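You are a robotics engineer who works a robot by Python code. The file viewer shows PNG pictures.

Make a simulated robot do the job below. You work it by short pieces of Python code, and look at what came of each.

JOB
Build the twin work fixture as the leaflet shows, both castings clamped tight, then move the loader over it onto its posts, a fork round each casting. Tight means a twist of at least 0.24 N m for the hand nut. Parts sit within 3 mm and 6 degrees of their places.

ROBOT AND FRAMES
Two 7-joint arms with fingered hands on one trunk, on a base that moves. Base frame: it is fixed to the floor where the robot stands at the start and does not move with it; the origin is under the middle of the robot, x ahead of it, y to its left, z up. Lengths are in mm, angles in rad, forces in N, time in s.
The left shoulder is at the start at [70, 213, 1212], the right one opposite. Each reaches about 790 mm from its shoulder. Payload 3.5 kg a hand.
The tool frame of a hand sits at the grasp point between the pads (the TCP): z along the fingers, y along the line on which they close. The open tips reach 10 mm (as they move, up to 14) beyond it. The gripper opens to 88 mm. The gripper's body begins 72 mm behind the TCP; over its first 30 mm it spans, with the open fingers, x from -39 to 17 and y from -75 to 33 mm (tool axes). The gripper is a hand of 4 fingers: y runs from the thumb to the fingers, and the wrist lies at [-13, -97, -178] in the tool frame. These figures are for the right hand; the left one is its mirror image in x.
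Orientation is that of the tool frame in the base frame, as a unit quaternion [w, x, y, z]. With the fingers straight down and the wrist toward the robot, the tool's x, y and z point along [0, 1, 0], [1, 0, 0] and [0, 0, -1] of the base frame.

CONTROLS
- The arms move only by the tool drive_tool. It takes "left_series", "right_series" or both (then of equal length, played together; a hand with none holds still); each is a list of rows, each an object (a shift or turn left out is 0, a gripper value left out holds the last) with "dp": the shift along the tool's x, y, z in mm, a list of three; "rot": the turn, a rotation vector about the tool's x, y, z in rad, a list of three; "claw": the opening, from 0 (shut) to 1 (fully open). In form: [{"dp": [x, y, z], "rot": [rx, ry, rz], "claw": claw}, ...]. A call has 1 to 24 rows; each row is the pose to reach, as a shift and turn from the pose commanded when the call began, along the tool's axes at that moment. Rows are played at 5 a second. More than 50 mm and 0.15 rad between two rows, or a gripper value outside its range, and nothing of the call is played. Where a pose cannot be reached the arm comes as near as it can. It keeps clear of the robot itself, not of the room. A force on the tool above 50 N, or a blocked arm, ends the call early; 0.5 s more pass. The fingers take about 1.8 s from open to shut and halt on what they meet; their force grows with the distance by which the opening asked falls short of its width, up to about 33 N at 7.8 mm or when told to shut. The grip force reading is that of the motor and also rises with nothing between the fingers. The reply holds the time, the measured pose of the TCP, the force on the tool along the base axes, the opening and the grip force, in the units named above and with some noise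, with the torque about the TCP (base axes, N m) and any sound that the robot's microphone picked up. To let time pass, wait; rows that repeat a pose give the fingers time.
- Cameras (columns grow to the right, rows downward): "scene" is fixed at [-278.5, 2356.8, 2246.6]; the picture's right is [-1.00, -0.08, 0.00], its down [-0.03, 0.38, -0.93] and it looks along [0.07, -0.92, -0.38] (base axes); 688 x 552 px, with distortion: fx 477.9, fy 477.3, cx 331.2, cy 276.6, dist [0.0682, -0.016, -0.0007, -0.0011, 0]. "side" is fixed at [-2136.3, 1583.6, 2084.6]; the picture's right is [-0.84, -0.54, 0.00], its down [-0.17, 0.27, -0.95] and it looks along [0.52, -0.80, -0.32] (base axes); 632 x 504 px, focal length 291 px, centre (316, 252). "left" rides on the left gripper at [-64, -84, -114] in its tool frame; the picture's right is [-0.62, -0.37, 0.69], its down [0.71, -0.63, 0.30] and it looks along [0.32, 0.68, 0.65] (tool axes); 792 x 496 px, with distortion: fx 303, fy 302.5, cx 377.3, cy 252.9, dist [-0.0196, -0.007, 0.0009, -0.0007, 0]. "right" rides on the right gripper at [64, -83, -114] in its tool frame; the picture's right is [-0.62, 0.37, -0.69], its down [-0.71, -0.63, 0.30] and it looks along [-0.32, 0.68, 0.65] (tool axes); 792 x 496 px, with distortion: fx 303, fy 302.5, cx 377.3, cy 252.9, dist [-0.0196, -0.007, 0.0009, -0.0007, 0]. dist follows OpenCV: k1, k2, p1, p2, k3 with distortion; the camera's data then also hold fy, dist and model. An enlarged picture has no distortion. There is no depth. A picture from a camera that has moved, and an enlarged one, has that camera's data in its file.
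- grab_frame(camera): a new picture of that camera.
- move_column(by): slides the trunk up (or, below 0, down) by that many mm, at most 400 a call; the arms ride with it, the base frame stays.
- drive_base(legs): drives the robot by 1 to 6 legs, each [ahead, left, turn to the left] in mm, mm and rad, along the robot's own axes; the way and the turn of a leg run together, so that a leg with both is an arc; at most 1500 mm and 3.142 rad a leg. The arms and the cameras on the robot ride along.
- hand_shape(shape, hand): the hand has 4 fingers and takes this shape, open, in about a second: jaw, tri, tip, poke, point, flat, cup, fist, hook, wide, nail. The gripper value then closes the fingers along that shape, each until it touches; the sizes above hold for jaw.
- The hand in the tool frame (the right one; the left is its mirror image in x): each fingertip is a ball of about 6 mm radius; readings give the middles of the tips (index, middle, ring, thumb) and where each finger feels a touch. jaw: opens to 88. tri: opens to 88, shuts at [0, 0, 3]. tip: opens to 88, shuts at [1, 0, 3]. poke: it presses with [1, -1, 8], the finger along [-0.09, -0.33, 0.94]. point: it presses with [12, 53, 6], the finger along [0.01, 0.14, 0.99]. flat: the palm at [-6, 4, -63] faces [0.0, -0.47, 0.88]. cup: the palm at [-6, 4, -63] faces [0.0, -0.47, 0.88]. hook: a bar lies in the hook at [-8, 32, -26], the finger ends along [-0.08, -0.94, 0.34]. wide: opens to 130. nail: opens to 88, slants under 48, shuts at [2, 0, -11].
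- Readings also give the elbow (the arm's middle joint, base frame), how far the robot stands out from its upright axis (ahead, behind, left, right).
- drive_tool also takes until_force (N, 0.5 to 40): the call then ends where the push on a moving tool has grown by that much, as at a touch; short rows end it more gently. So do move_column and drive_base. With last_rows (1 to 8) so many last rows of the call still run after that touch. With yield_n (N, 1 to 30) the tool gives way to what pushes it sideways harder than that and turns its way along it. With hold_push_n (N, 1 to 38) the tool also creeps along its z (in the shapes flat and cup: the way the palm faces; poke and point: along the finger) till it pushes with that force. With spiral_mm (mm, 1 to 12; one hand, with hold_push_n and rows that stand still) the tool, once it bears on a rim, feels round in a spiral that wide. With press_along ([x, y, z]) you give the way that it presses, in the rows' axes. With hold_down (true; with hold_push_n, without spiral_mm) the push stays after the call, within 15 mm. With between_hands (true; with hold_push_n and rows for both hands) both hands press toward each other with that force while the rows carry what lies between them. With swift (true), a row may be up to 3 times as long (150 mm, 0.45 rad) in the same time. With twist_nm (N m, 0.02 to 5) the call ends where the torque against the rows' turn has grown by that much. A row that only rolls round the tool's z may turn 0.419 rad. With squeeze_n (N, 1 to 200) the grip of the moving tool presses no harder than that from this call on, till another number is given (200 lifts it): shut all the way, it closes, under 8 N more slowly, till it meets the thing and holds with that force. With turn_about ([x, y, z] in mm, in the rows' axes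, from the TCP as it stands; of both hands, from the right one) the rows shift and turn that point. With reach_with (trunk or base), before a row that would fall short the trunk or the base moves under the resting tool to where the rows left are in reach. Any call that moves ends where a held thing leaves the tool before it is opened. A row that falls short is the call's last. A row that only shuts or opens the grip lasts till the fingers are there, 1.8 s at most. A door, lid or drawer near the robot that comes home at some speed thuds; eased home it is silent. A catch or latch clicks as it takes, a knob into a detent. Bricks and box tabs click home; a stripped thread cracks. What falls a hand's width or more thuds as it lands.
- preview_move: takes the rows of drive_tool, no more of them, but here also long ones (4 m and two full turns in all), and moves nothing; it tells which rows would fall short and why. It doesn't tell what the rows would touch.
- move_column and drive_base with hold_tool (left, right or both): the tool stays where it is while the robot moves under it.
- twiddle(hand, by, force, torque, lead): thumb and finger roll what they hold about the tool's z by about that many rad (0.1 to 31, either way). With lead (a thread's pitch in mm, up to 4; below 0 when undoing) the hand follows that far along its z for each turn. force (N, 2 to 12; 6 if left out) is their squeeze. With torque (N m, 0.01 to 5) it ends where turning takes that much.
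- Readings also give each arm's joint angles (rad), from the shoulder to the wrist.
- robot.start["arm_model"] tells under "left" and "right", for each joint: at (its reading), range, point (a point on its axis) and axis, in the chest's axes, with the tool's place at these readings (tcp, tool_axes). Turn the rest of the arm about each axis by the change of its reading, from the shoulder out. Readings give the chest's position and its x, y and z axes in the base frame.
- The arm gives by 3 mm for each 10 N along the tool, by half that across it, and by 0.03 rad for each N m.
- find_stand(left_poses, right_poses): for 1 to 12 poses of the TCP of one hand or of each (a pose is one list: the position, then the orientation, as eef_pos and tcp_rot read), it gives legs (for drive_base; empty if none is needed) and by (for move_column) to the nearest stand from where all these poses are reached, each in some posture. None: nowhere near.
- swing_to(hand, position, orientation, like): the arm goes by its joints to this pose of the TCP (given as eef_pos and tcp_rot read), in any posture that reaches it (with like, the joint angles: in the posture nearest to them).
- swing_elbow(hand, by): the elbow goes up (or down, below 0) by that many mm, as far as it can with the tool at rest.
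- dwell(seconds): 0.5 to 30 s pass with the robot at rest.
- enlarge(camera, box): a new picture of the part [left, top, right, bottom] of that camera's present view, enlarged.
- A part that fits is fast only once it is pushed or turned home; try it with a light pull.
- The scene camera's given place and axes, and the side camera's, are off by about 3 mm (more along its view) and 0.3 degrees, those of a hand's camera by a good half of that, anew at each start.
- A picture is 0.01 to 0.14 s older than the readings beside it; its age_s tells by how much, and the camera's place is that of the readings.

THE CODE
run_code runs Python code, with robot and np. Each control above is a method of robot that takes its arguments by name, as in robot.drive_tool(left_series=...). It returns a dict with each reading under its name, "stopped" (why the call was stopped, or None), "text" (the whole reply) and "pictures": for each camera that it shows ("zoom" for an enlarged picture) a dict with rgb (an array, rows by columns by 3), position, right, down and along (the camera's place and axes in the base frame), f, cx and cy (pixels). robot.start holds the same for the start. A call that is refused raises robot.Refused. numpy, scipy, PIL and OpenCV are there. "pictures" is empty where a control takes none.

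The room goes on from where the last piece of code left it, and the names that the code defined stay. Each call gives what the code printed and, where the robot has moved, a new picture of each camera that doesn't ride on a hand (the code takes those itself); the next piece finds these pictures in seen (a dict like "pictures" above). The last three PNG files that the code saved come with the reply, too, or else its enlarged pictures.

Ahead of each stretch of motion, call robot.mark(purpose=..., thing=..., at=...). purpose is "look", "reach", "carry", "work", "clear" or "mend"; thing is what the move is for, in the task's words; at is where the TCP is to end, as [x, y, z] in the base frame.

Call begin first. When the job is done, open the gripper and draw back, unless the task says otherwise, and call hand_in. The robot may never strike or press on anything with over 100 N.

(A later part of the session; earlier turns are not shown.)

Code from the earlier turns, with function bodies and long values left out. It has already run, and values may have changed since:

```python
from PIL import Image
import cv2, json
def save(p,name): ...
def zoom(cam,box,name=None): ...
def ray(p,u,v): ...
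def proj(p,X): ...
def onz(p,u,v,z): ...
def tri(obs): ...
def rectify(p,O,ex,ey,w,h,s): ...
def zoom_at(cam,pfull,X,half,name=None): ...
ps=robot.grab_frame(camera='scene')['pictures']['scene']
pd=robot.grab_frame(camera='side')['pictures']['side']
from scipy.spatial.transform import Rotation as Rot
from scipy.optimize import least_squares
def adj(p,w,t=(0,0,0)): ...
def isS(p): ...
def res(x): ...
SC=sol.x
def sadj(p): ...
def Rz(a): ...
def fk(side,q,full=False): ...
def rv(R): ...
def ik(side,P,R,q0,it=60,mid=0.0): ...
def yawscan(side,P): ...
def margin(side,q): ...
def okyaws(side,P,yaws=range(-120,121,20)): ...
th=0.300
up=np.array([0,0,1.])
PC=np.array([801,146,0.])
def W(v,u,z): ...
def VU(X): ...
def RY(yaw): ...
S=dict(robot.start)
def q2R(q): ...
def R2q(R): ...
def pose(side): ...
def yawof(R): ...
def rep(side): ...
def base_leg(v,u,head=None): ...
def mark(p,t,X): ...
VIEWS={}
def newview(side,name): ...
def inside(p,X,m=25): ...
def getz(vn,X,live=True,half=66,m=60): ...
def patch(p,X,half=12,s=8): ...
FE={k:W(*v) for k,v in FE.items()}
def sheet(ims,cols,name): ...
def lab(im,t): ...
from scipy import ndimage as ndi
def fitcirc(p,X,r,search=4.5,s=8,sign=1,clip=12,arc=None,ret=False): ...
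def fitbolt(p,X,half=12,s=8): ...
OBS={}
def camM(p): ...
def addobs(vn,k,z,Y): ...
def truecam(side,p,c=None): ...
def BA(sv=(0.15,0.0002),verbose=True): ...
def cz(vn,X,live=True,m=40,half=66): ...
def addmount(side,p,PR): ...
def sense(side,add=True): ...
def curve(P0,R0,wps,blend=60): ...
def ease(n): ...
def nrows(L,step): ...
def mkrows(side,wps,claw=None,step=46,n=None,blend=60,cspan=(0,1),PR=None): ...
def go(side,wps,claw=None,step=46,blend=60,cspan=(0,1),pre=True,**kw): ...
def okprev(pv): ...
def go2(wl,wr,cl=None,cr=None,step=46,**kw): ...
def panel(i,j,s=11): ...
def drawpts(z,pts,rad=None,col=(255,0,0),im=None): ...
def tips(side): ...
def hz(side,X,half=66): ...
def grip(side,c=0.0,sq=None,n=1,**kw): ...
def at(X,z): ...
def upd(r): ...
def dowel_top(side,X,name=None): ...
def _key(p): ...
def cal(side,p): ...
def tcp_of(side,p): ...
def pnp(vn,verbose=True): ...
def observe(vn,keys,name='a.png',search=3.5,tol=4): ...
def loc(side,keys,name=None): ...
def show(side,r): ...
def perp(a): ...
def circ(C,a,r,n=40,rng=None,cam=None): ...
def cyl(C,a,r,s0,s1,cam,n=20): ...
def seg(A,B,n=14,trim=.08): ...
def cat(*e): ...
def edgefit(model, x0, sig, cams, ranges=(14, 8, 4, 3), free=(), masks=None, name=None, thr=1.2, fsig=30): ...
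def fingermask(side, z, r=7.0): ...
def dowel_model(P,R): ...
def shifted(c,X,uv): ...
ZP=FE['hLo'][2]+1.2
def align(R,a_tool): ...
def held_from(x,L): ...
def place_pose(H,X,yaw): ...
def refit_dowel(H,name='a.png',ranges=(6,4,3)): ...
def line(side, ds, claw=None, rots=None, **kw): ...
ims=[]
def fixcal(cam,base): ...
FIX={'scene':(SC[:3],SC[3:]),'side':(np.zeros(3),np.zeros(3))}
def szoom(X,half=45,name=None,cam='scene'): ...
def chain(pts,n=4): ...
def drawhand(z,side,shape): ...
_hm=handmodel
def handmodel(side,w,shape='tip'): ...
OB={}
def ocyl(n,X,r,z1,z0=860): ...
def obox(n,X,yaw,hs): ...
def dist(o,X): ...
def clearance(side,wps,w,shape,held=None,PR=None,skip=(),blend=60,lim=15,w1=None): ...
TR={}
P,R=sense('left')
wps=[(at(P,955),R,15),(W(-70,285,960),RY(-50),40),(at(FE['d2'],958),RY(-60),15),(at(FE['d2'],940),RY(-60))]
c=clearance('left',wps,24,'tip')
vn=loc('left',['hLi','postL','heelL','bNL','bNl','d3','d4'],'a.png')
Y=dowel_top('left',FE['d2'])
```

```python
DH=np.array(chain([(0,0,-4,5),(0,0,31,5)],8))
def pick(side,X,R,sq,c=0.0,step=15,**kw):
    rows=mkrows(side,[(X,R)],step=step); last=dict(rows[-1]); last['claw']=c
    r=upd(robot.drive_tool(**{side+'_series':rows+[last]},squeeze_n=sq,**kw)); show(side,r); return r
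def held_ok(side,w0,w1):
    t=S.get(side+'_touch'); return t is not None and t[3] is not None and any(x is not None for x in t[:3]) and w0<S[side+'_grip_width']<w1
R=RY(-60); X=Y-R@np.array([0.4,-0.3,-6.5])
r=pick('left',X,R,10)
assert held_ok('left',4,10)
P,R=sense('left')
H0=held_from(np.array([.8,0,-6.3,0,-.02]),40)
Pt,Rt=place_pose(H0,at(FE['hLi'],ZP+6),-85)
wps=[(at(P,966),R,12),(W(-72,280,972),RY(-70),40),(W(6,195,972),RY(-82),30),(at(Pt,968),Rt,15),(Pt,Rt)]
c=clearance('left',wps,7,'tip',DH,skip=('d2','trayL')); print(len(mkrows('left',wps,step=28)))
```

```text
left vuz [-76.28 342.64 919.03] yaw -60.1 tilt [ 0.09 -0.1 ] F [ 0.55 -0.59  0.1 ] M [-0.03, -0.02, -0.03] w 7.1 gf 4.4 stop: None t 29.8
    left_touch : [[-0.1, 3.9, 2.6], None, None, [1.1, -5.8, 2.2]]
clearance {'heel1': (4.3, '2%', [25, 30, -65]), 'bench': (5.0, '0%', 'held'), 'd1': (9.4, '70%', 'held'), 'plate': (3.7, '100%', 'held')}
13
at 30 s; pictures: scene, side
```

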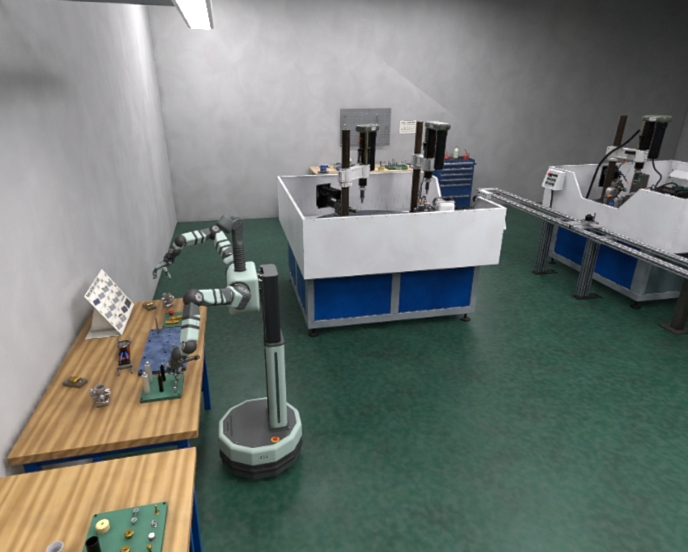

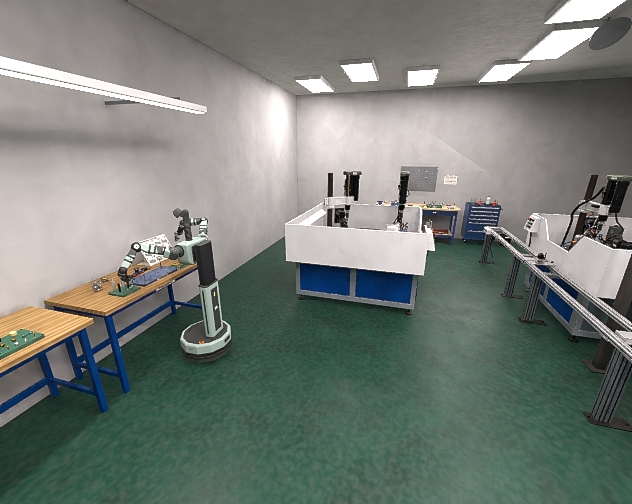

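```python
def profile(L,step,a0,e0,n=None):
    def w(n):
        k=np.arange(n); return np.minimum(step,np.minimum(a0*1.75**k,e0*1.75**k[::-1]))
    if n is None:
        n=1
        while w(n).sum()<L: n+=1
    ww=w(n); return np.cumsum(ww)/ww.sum()
def mkrows(side,wps,claw=None,step=46,n=None,blend=60,cspan=(0,1),PR=None,a0=18,e0=12):
    P0,R0=sense(side) if PR is None else PR; pts,s=curve(P0,R0,wps,blend)
    fr=profile(s[-1],step,min(a0,step),min(e0,step),n); n=len(fr); rows=[]; c0=S[side+'_grip_width']/(130 if S[side+'_shape']=='wide' else 88)
    for j,f in enumerate(fr):
        q=np.array([np.interp(f*s[-1],s,pts[:,i]) for i in range(6)])
        row={'dp':[float(x) for x in R0.T@(q[:3]-P0)],'rot':[float(x) for x in R0.T@q[3:]/300]}
        if claw is not None:
            g=np.clip(((j+1)/n-cspan[0])/(cspan[1]-cspan[0]),0,1)
            if g>0: row['claw']=float(np.clip(c0+(claw-c0)*g,0,1))
        rows.append(row)
    return rows
def go(side,wps,claw=None,step=46,blend=60,cspan=(0,1),pre=True,a0=18,e0=12,**kw):
    rows=mkrows(side,wps,claw,step,None,blend,cspan,a0=a0,e0=e0); assert len(rows)<=24,len(rows)
    if pre:
        pv=robot.preview_move(**{side+'_series':rows})
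        if not okprev(pv): print('PREVIEW:',pv['text']); raise RuntimeError('preview')
    r=upd(robot.drive_tool(**{side+'_series':rows},**kw)); show(side,r); return r
def refit_dowel(H,name='a.png',wide=True):
    P,R=sense('left'); z=hz('left',P+R@(H['top']+H['bot'])/2,66); zs=szoom(P-[0,0,10],20); zd=szoom(P-[0,0,10],20,cam='side')
    x=np.array([*H['x'][:5],40]); fm=fingermask('left',z)
    if wide:
        Y=fitcirc(z,P+R@H['top'],3.8,search=3,sign=0)[0]; x[:3]=R.T@(Y-P)
        x,sd=edgefit(dowel_model(P,R),x,np.array([1,1,.7,.05,.05,.1]),[z],masks=[fm],ranges=(22,14,8,4,3))
    x,sd=edgefit(dowel_model(P,R),x,np.array([1,1,.7,.04,.04,.1]),[z,zs,zd],free=(1,2),fsig=3,masks=[fm,None,None],name=name,ranges=(4,3,3))
    Hn=held_from(x,40); print('held',x[:3],np.degrees(x[3:5]),'sd',sd[:3],'bot world',VU(P+R@Hn['bot']),'axis',np.degrees(VU(R@Hn['a']+PC)[:2]),edgefit.off[1:].ravel()); return Hn
mark('carry','dowel',at(FE['hLi'],920))
r=go('left',wps,step=35,a0=2.5,e0=6)
assert held_ok('left',4,10)
vn=loc('left',['postL','postR','heelL','bNl','bFl','bNr','hRi','bFr'],'b.png')
H=refit_dowel(H0); print('hole',VU(FE['hLi']))
```

```text
left vuz [  4.14 130.46 943.02] yaw -84.6 tilt [-0.07 -0.88] F [ 0.58  0.87 -0.6 ] M [0.01, 0.01, 0.01] w 5.6 gf 4.3 stop: None t 33.3
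    left_touch : [[0.2, 4.2, 3.9], None, None, [-0.3, -6.5, 1.8]]
L24 corr [2.76 0.75 1.51 0.32 0.19 0.54] {'postL': 0.26, 'postR': 0.11, 'heelL': 1.69, 'bNl': 0.26, 'bNr': 0.08, 'hRi': 0.01}
held [ 0.52 -1.36 -7.07] [-0.35  0.08] sd [0.19 0.28 0.35] bot world [  4.08 130.81 909.47] axis [-0.43 -1.03] [2.25 0.24 0.6  0.68]
hole [  3.82 131.06 901.08]
at 33 s; pictures: scene, side, b.png, a.png
```

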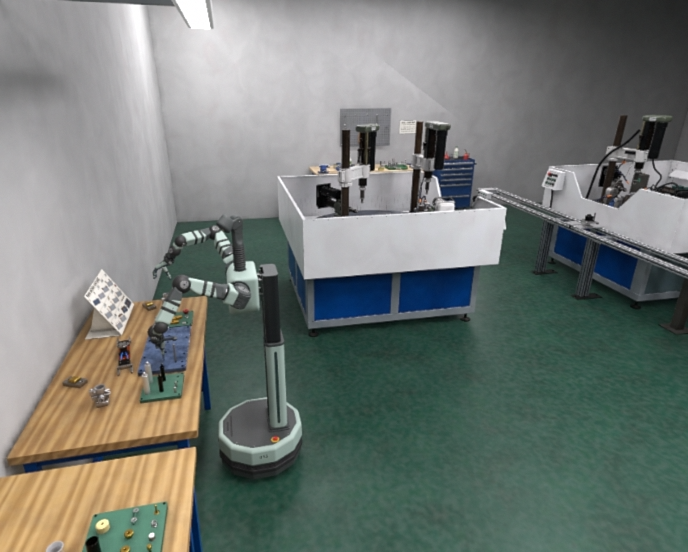

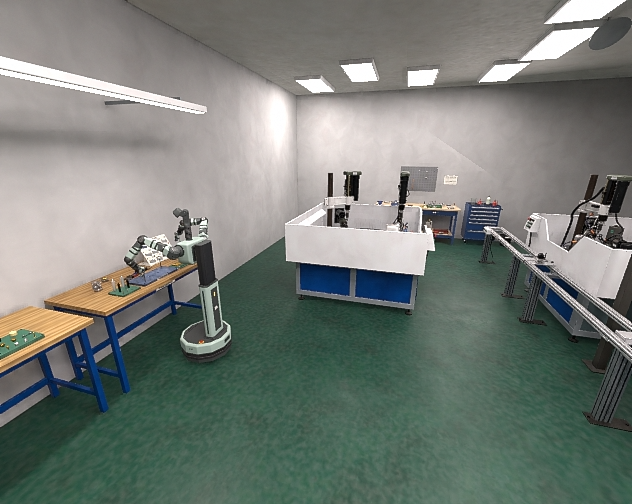

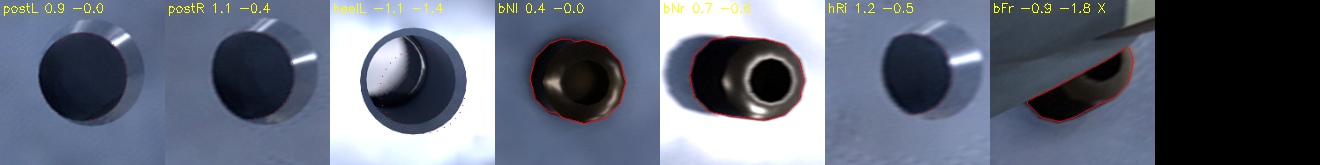

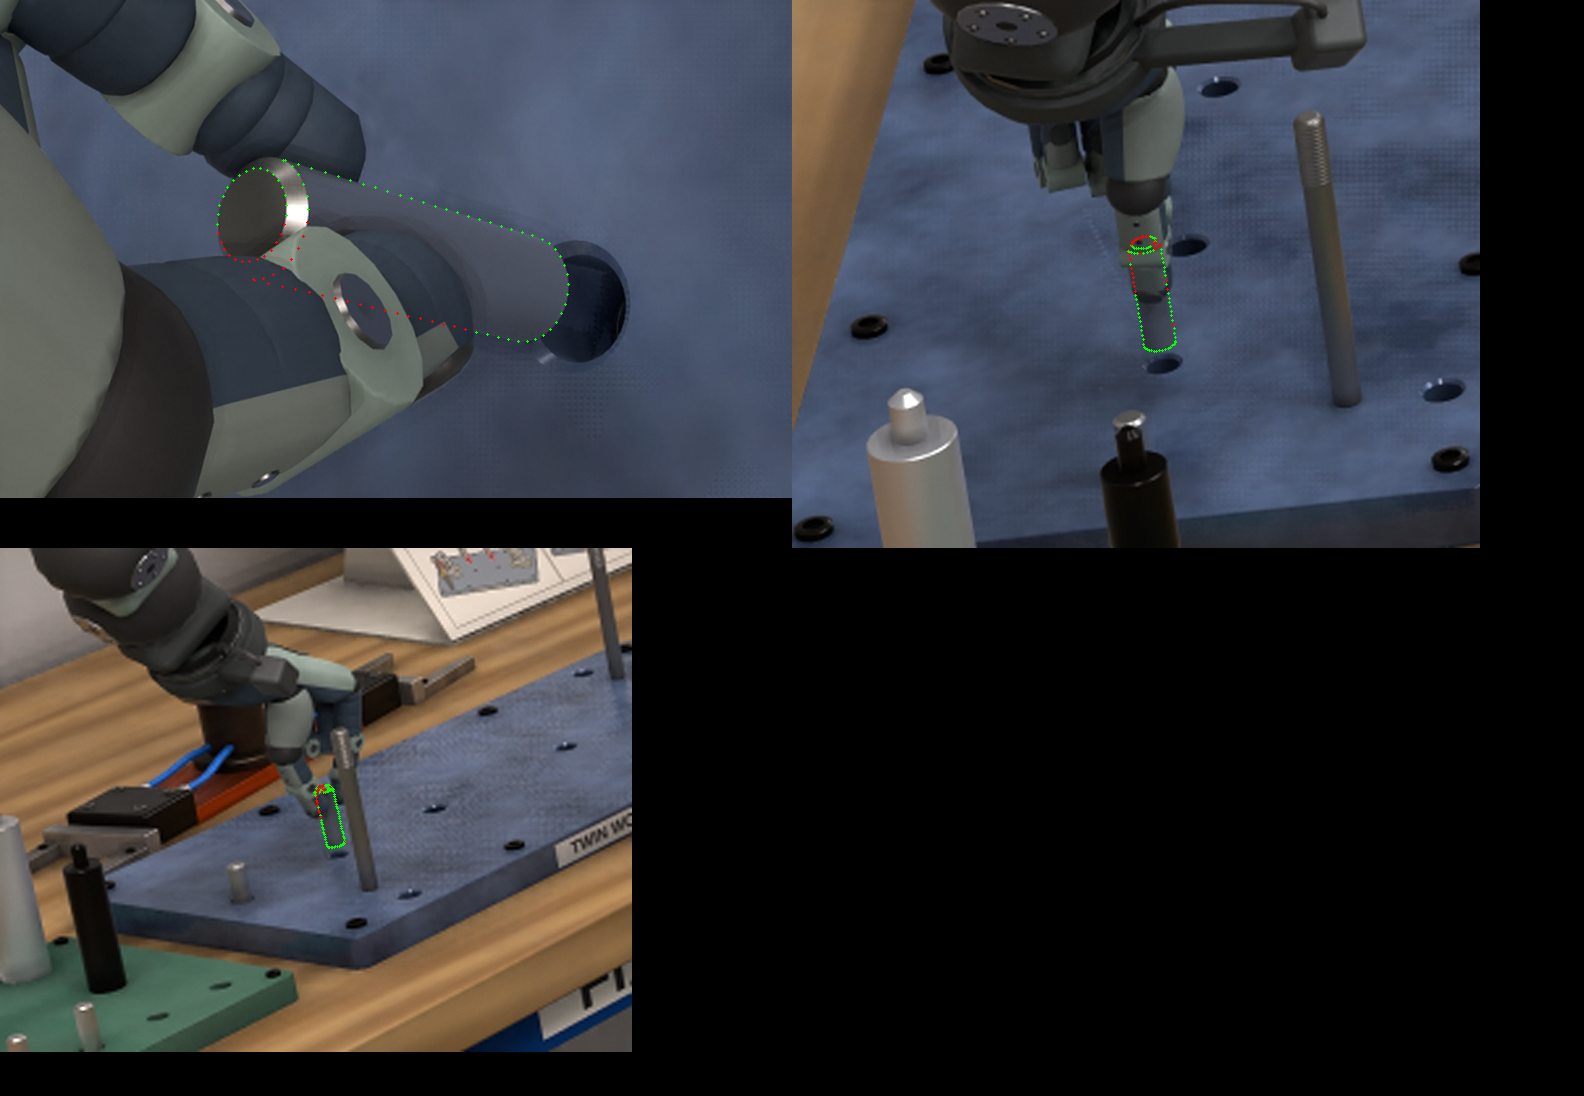

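```python
OBS.pop((vn,'heelL')); pnp(vn)
H=refit_dowel(H,None,wide=False)
def insert(side,H,hole,depth,uf=3,over=1.5,**kw):
    P,R=sense(side); Rt=align(R,H['a']); b=P+R@H['bot']; gap=b[2]-ZP
    P1=at(hole,ZP+min(2.5,gap*.4))-Rt@H['bot']; w=rv(Rt@R.T); d=P1-P; tot=min(2.5,gap*.4)+depth+over
    zs=[0]+list(np.linspace(2.5,tot,int(tot/4)+1))
    print('shift',VU(d+PC),'rot deg',np.degrees(np.linalg.norm(w)))
    r=line(side,[d-[0,0,z] for z in zs],rots=[w]*len(zs),until_force=uf,**kw)
    P,R=sense(side); print('bottom below plate top',ZP-(P+R@H['bot'])[2]); return r
r=insert('left',H,FE['hLi'],16.3)
vn=loc('left',['postL','postR','bNl','bNr','hRi'])
P,R=sense('left'); print('bottom',VU(P+R@H['bot']),'top',VU(P+R@H['top'])); Y=dowel_top('left',P+R@H['top'])
z=hz('left',P,66); save(z,'a.png')
```

```text
L24 corr [ 1.02  0.34  0.62  0.56 -0.4   0.51] {'postL': 0.03, 'postR': 0.07, 'bNl': 0.1, 'bNr': 0.01, 'hRi': 0.12}
held [ 0.51 -1.42 -7.08] [-0.36  0.07] sd [0.19 0.28 0.35] bot world [  3.69 130.76 909.5 ] axis [-0.43 -1.  ] [0.52 0.4  0.08 0.68]
shift [-0.11 -0.28 -4.74] rot deg 1.0937010242006517
left vuz [  3.93 129.07 920.  ] yaw -85.0 tilt [ 0.45 -0.11] F [-0.46  0.88  1.9 ] M [0.01, -0.02, 0.0] w 6.4 gf 4.9 stop: None t 35.1
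    left_touch : [[0.1, 3.0, 3.0], None, None, [0.7, -6.1, 2.2]]
bottom below plate top 15.1932957916124
L25 corr [1.08 0.07 0.52 0.76 0.44 0.73] {'postL': 0.08, 'postR': 0.07, 'bNl': 0.15, 'bNr': 0.05, 'hRi': 0.15}
bottom [  4.32 130.31 885.98] top [  4.26 130.48 925.98]
dowel top [  4.6  130.1  925.98] r 3.73 sc 8.4
at 35 s; pictures: scene, side, a.png
```

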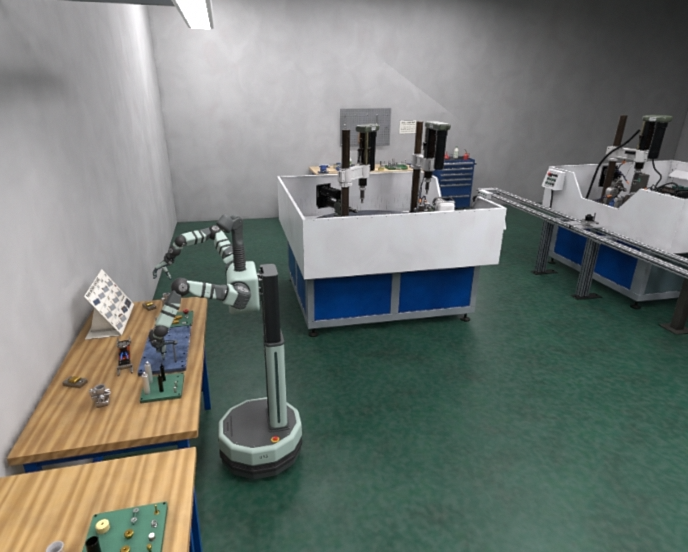

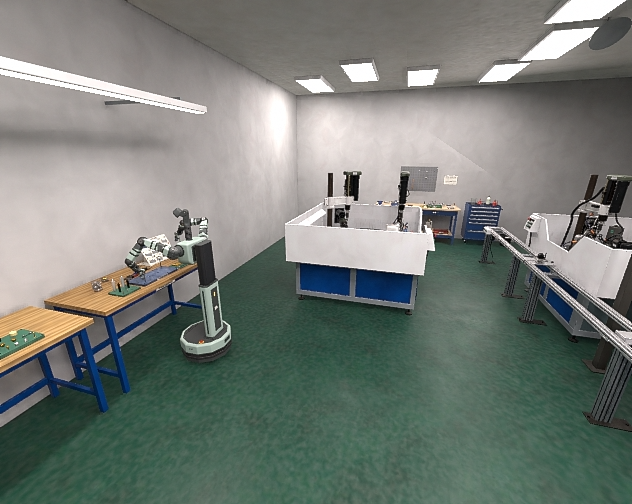

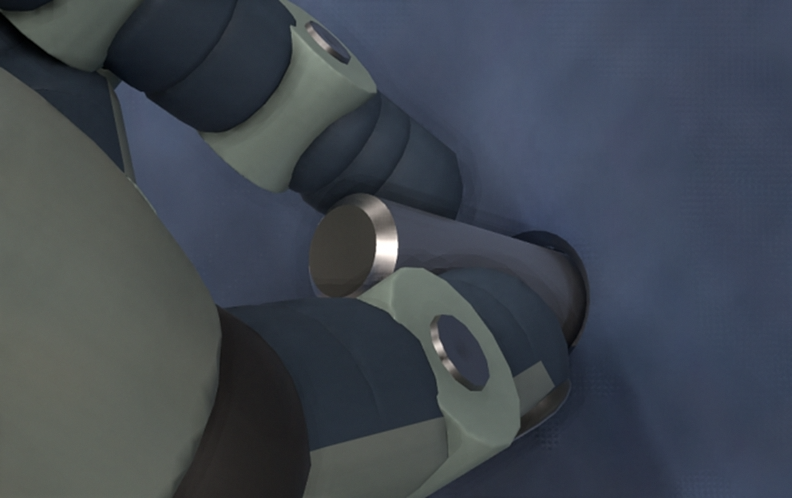

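```python
ocyl('d2',FE['hLi'],5,926.5)
P,R=sense('left')
wps=[(at(P,960),R,15),(W(0,200,966),RY(-75),30),(W(-84,285,962),RY(-55),40),(at(FE['d3'],958),RY(-40),15),(at(FE['d3'],940),RY(-40))]
c=clearance('left',wps,24,'tip'); assert c>3
mark('clear','dowel',at(P,960))
r=grip('left',.27)
mark('reach','dowel',FE['d3']-[0,0,6])
r=go('left',wps,step=42,a0=8,e0=8)
vn=loc('left',['postL','heelL','bNL','bNl','d4','bFl','bFL'],'a.png')
Y=dowel_top('left',FE['d3']); save(VIEWS[vn]['full'],'c.png')
```

```text
clearance {'d2': (3.9, '0%', [0, -18, 2]), 'plate': (8.0, '0%', [0, -18, 2]), 'heel1': (8.0, '78%', [24, 31, -28]), 'heel2': (11.2, '100%', [24, 31, -49]), 'd3': (10.2, '100%', [0, -18, 2])}
left vuz [  4.12 128.61 917.71] yaw -85.0 tilt [ 0.45 -0.12] F [0.98 0.12 0.  ] M [0.01, 0.02, 0.03] w 23.5 gf 0.1 stop: None t 36.8
    left_mean force : [-0.16, 0.01, 0.93]
[[0.5, 18.2, 4.3], [7.7, -2.6, -41.1], [21.5, -4.4, -46.1], [0.7, -18.7, 1.4]]
left vuz [-74.86 387.34 939.51] yaw -40.1 tilt [-0.01 -0.29] F [ 1.13  0.59 -0.4 ] M [-0.03, 0.0, -0.03] w 23.5 gf 0.2 stop: None t 39.7
L26 corr [-0.31  0.38  0.5  -0.21  0.8  -0.48] {'heelL': 0.06, 'bNL': 0.01, 'd4': 0.06, 'bFl': 0.05, 'bFL': 0.07}
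dowel top [-75.2  386.7  925.97] r 3.80 sc 9.9
at 40 s; pictures: scene, side, a.png, c.png
```

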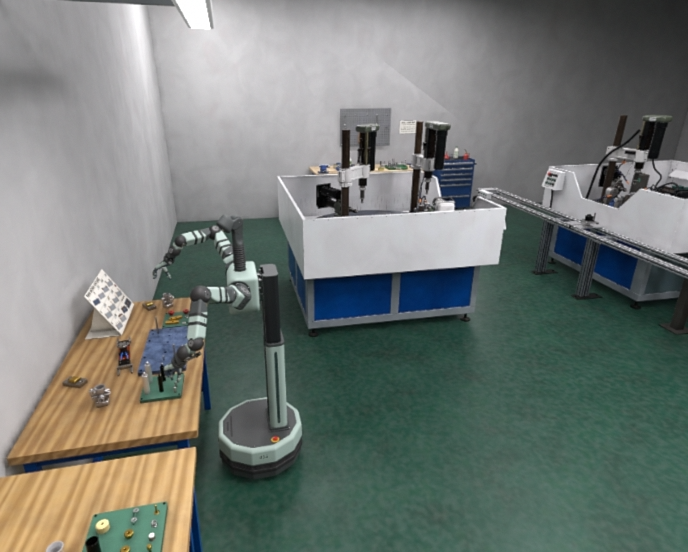

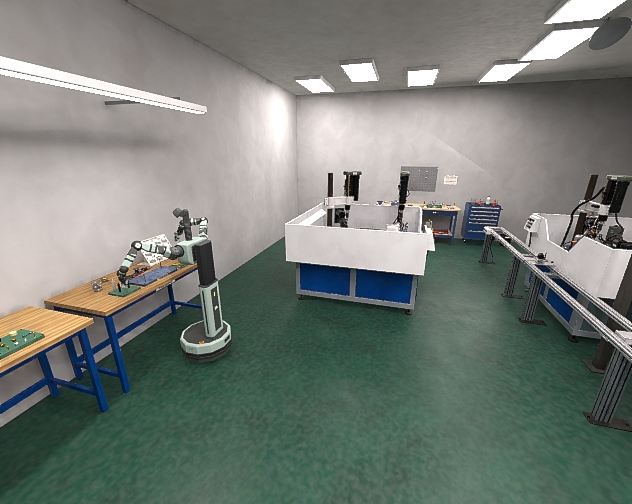

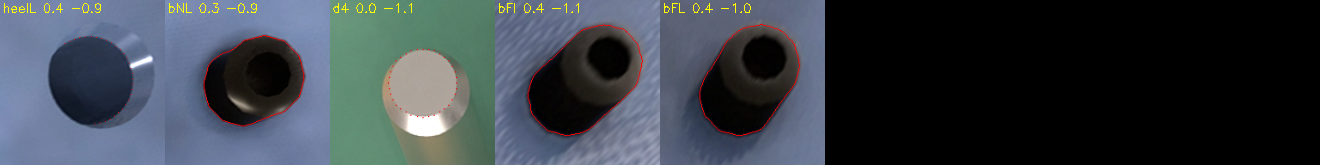

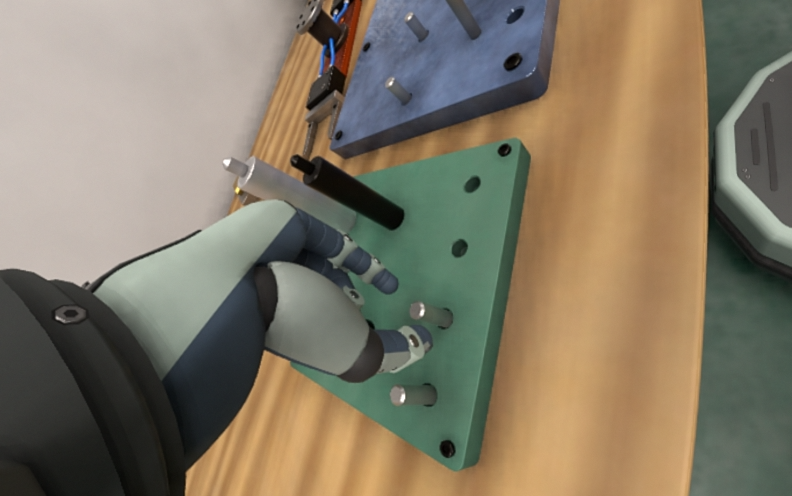

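```python
R=RY(-40); X=Y-R@np.array([0.4,-0.6,-6.5])
r=pick('left',X,R,10)
assert held_ok('left',4,10)
P,R=sense('left')
H0=held_from(np.array([.6,-.8,-6.8,0,0]),40)
Pt,Rt=place_pose(H0,at(FE['hRo'],ZP+7),-55)
wps=[(at(P,985),R,25),(W(-65,290,1062),RY(-45),70),(W(-20,60,1062),RY(-52),90),(at(Pt,985),Rt,30),(Pt,Rt)]
c=clearance('left',wps,7,'tip',DH,skip=('d3','trayL')); assert c>3
mark('carry','dowel',at(FE['hRo'],920))
r=go('left',wps,step=47,a0=2.8,e0=7)
assert held_ok('left',4,10)
vn=loc('left',['postR','bNr','hRi','bNR','bFR','heelR','bFr'],'b.png')
H=refit_dowel(H0); print('hole',VU(FE['hRo']),S['left_joint angles']); save(VIEWS[vn]['full'],'c.png')
```

```text
left vuz [-75.12 383.86 920.24] yaw -40.2 tilt [0.04 0.28] F [0.32 0.01 0.1 ] M [0.01, -0.01, 0.01] w 5.3 gf 10.4 stop: None t 42.0
    left_touch : [[-0.8, 2.5, 3.3], None, None, [1.7, -6.8, 1.6]]
clearance {'heel2': (9.9, '0%', [25, 30, -65]), 'bench': (6.2, '0%', 'held'), 'plate': (4.2, '100%', 'held')}
left vuz [   3.17 -202.81  942.69] yaw -54.5 tilt [-0.15  0.1 ] F [-0.91 -0.24  0.1 ] M [0.02, 0.03, 0.01] w 3.2 gf 5.0 stop: None t 47.4
    left_touch : [[-0.1, 3.4, 4.0], None, None, [-0.1, -7.4, 2.7]]
Traceback (most recent call last):
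  File "code47", line 12, in <module>
    assert held_ok('left',4,10)
           ~~~~~~~^^^^^^^^^^^^^
AssertionError
at 47 s; pictures: scene, side
```

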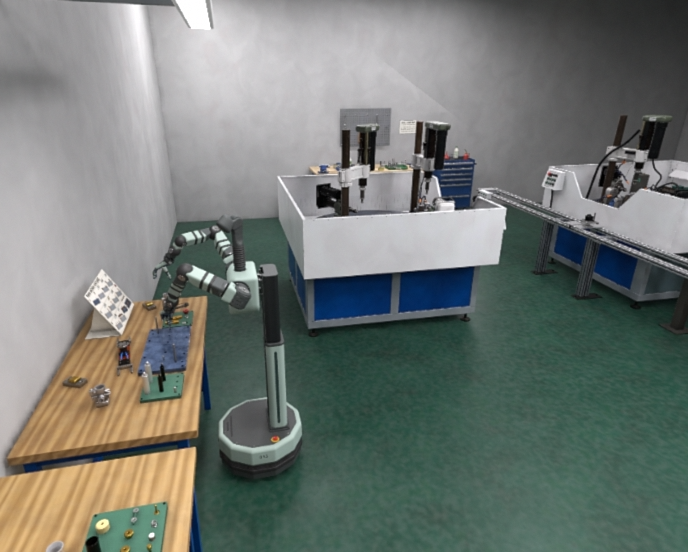

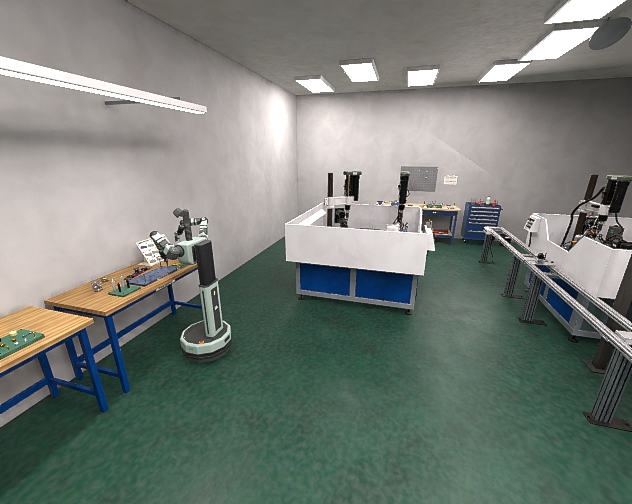

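```python
print(S['left_fingertips'])
vn=loc('left',['postR','bNr','hRi','bNR','bFR','heelR','bFr'],'b.png')
H=refit_dowel(H0); print('hole',VU(FE['hRo']),S['left_joint angles']); save(VIEWS[vn]['full'],'c.png')
```

```text
[[-0.6, 6.4, 4.1], [6.7, -2.4, -47.7], [21.0, -4.1, -53.6], [-1.3, -11.5, 2.9]]
L27 corr [0.14 1.82 0.02 0.97 0.18 0.7 ] {'hRi': 0.33, 'bNR': 0.05, 'heelR': 0.58}
held [ 0.21 -1.85 -6.63] [ 0.26 -1.33] sd [0.17 0.24 0.32] bot world [   1.33 -200.43  907.98] axis [-0.81  1.35] [-0.15 -1.39 -0.55 -0.62]
hole [   0.64 -204.71  901.07] [2.142, -0.202, 0.613, 1.672, 0.08, 0.065, -0.583]
at 47 s; pictures: b.png, a.png, c.png
```

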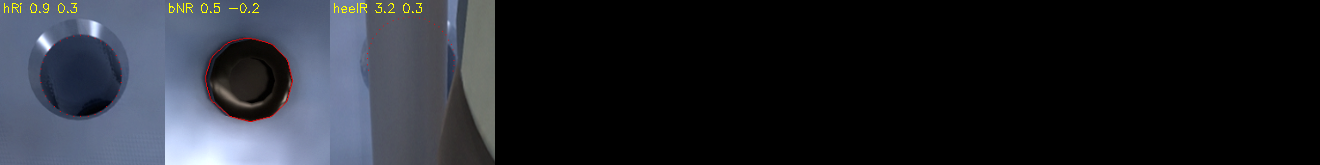

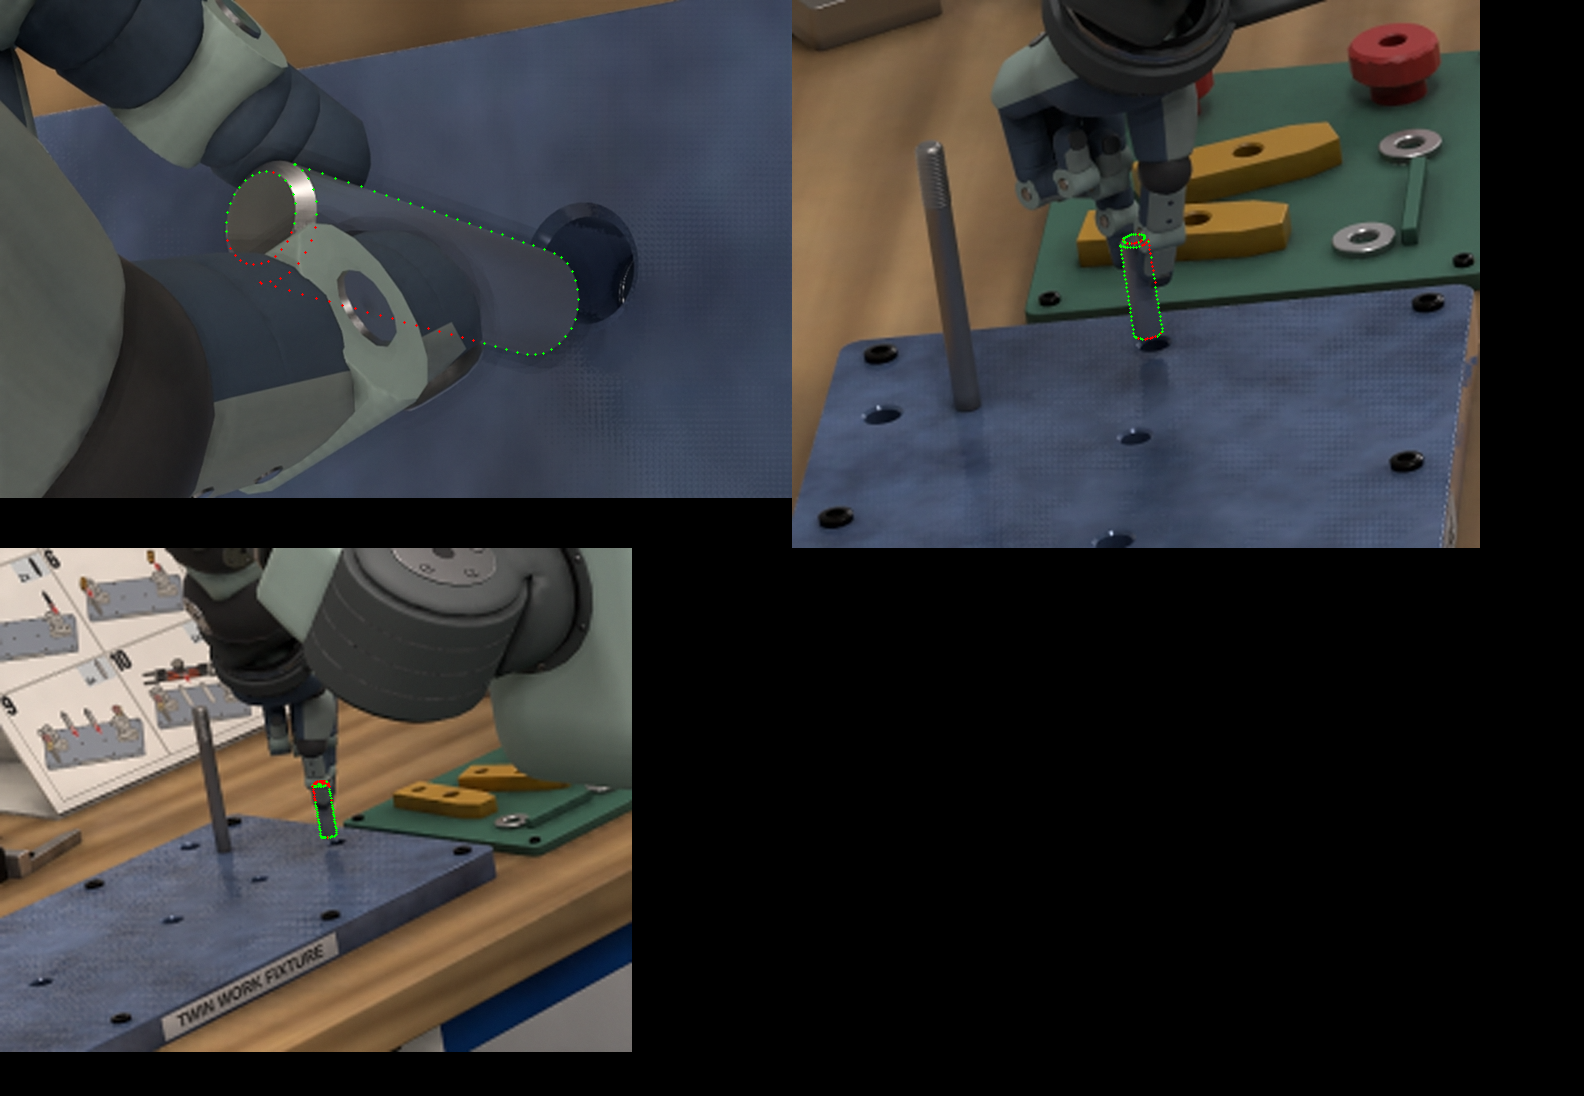

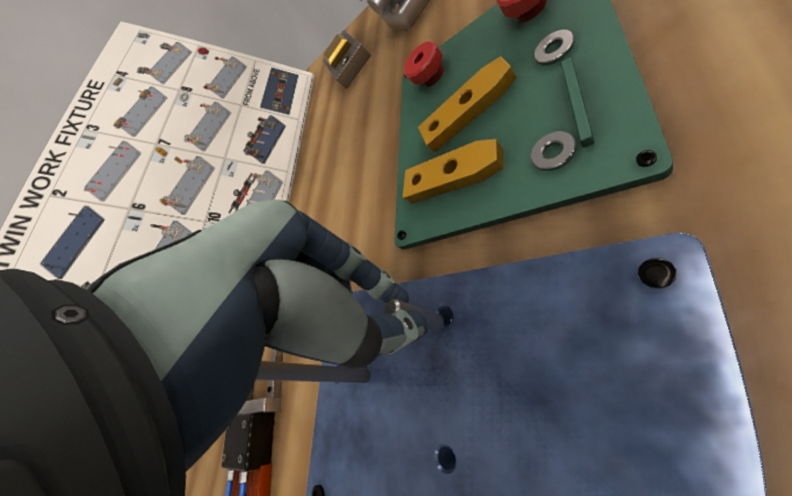

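```python
OBS.pop((vn,'heelR')); pnp(vn); VT1=vn
for box in([390,125,530,215],[400,45,540,150],[500,100,640,200],[500,10,620,100],[380,30,470,100],[300,20,400,95],[590,120,700,190],[370,205,460,260]):
    VIEWS[vn]['zooms'].append(zoom('left',box))
H=refit_dowel(H,None,wide=False)
r=insert('left',H,FE['hRo'],16.3)
vn=loc('left',['hRi','bNR','bNr'])
P,R=sense('left'); print('bottom',VU(P+R@H['bot']),'top',VU(P+R@H['top'])); Y=dowel_top('left',P+R@H['top'])
z=hz('left',P,66); save(z,'a.png')
```

```text
L27 corr [0.14 0.23 0.04 0.81 0.07 0.18] {'hRi': 0.04, 'bNR': 0.03}
held [ 0.27 -1.72 -6.49] [ 0.25 -1.41] sd [0.16 0.24 0.31] bot world [   1.4  -200.35  908.48] axis [-0.77  1.39] [ 0.17 -0.4  -0.33 -0.09]
shift [-1.21 -3.55 -3.66] rot deg 1.5946350992036764
left vuz [   2.05 -207.94  920.09] yaw -54.5 tilt [ 0.71 -1.32] F [0.03 0.1  0.5 ] M [0.01, 0.0, 0.0] w 4.0 gf 6.2 stop: stopped in row 7 (left hand): the force on the tool changed by as much as was asked; the commanded pose now lies on the row's line, as far along as the tool got t 49.6
    left_touch : [[-1.4, 2.9, 3.5], None, None, [0.2, -7.0, 2.0]]
    stopped in row 7 (left hand) : the force on the tool changed by as much as was asked; the commanded pose now lies on the row's line, as far along as the tool got
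bottom below plate top 15.74763234591046
L28 corr [-0.2  -0.    0.12  0.02  1.17  0.07] {'hRi': 0.01, 'bNR': 0.03}
bottom [   1.55 -205.16  886.09] top [   1.49 -205.15  926.09]
dowel top [   2.52 -205.14  926.09] r 3.84 sc 10.4
at 50 s; pictures: scene, side, a.png
```

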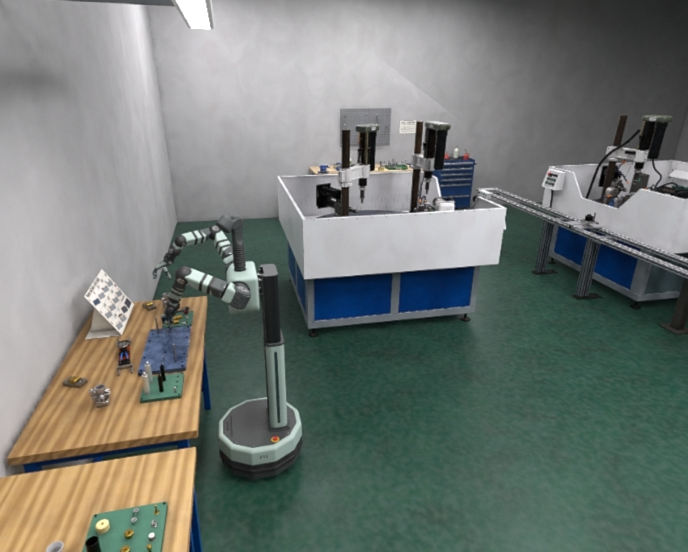

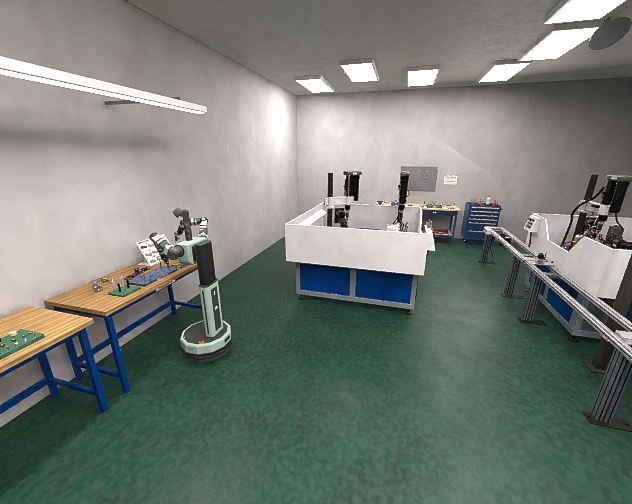

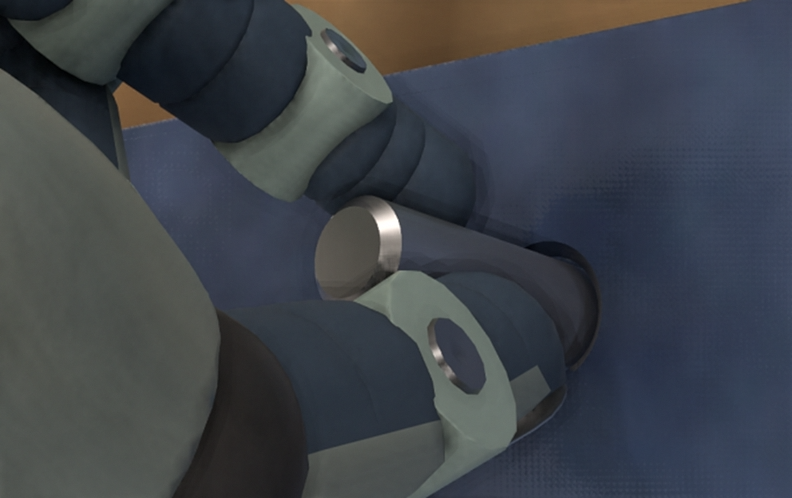

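```python
ocyl('d3',FE['hRo'],5,926.5)
P,R=sense('left')
wps=[(at(P,975),R,25),(W(-20,60,1040),RY(-52),90),(W(-70,320,1040),RY(-50),80),(at(FE['d4'],975),RY(-50),25),(at(FE['d4'],940),RY(-50))]
c=clearance('left',wps,24,'tip'); assert c>2.5
mark('clear','dowel',at(P,975))
r=grip('left',.27)
mark('reach','dowel',FE['d4']-[0,0,6])
r=go('left',wps,step=48,a0=8,e0=8)
newv=loc('left',['heelL','bNL','bNl','bFl','bFL','postL'],'a.png')
Y=dowel_top('left',FE['d4']); save(VIEWS[newv]['full'],'c.png'); _=szoom(W(0,-170,920),22,'b.png')
```

```text
clearance {'d3': (3.2, '0%', [0, -18, 2]), 'plate': (8.4, '0%', [0, -18, 2]), 'studR': (14.1, '13%', [24, 31, -28]), 'heel2': (7.6, '100%', [24, 31, -49]), 'd4': (10.2, '100%', [0, -18, 2])}
left vuz [   2.09 -208.08  919.87] yaw -54.5 tilt [ 0.7  -1.32] F [0.25 0.13 0.6 ] M [0.0, -0.02, 0.0] w 24.9 gf 0.0 stop: None t 51.0
    left_mean force : [-0.1, -0.25, 0.43]
[[0.3, 17.8, 3.2], [7.6, -2.9, -41.2], [21.1, -5.8, -47.7], [0.3, -18.9, 2.0]]
left vuz [-74.96 431.85 941.08] yaw -50.3 tilt [-0.13 -0.04] F [-0.43  0.97 -0.5 ] M [-0.05, 0.02, 0.03] w 24.7 gf 0.0 stop: None t 56.1
L29 corr [ 0.27 -0.52  0.15 -0.45  0.29  0.38] {'bNL': 0.11, 'bFl': 0.14}
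dowel top [-75.51 430.78 926.82] r 3.78 sc 9.8
at 56 s; pictures: scene, side, a.png, c.png, b.png
```

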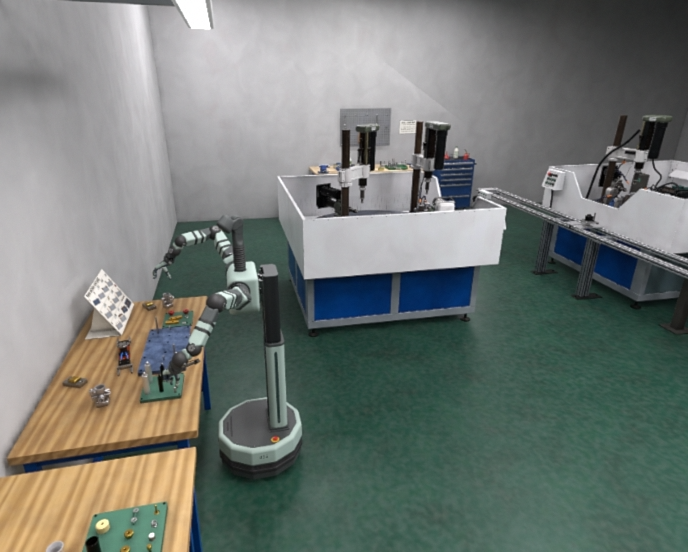

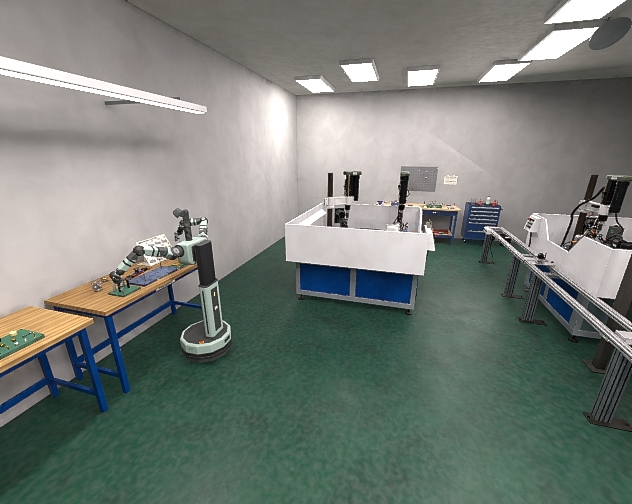

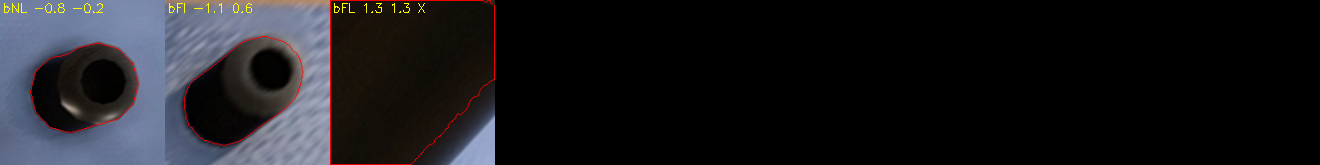

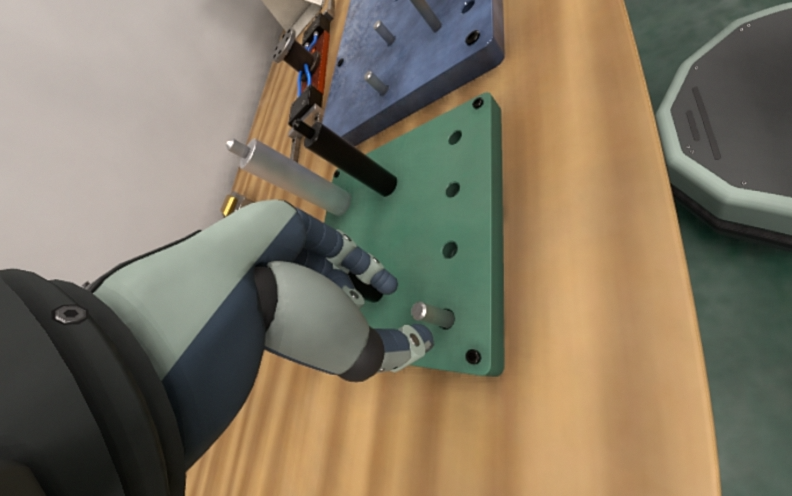

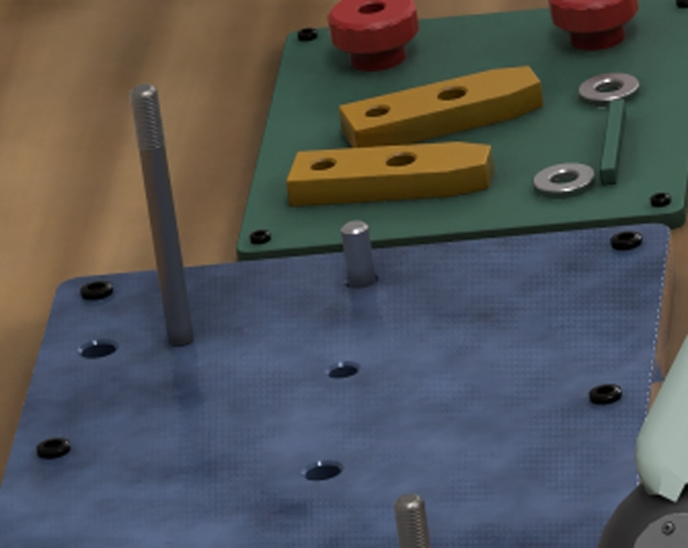

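```python
print(S['left_elbow'],S['left_joint angles'])
VT2=newv
for X in[W(-96,278,900),W(65,276,900),W(-94,450,900),W(-75,298,898),W(-75,342,898),W(-75,386,898),W(-15,319,975),W(45,318,1000),W(-15,319,905),W(45,318,905)]: getz(VT2,X,m=80)
R=RY(-50); X=Y-R@np.array([0.4,-1.0,-6.5])
r=pick('left',X,R,10)
assert held_ok('left',2.5,10)
P,R=sense('left')
Pt,Rt=place_pose(H0,at(FE['hRi'],ZP+7),-60)
wps=[(at(P,990),R,25),(W(-68,330,1062),RY(-52),70),(W(-25,90,1062),RY(-57),80),(at(Pt,985),Rt,30),(Pt,Rt)]
c=clearance('left',wps,7,'tip',DH,skip=('d4','trayL')); assert c>3
mark('carry','dowel',at(FE['hRi'],920))
r=go('left',wps,step=47,a0=2.8,e0=7)
assert held_ok('left',2.5,10)
vn=loc('left',['postR','bNr','bNR','bFR'],'b.png')
H=refit_dowel(H0); print('hole',VU(FE['hRi']),S['left_joint angles'],S['left_elbow']); save(VIEWS[vn]['full'],'c.png')
```

```text
[405.1, 418.8, 1307.1] [2.485, 1.009, -0.56, 1.36, -0.541, -0.834, -1.562]
left vuz [-75.11 430.   919.17] yaw -49.8 tilt [ 0.28 -0.18] F [ 0.29 -0.4  -0.6 ] M [-0.01, -0.03, 0.03] w 4.7 gf 10.3 stop: None t 58.1
    left_touch : [[-1.0, 4.4, 3.3], None, None, [1.3, -6.8, 3.1]]
clearance {'heel2': (5.7, '0%', [25, 30, -65]), 'bench': (5.2, '0%', 'held'), 'plate': (4.2, '100%', 'held')}
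left vuz [  -0.88 -137.03  958.12] yaw -59.8 tilt [0.11 0.4 ] F [ 0.57 -0.18 -0.6 ] M [0.01, 0.02, -0.01] w 0.0 gf 5.2 stop: stopped in row 22 (left hand): the held thing left the tool; the commanded pose is now the measured one t 62.9
    stopped in row 22 (left hand) : the held thing left the tool; the commanded pose is now the measured one
Traceback (most recent call last):
  File "code51", line 14, in <module>
    assert held_ok('left',2.5,10)
           ~~~~~~~^^^^^^^^^^^^^^^
AssertionError
at 63 s; pictures: scene, side, 427_zoom.png, 428_zoom.png, 429_zoom.png
```

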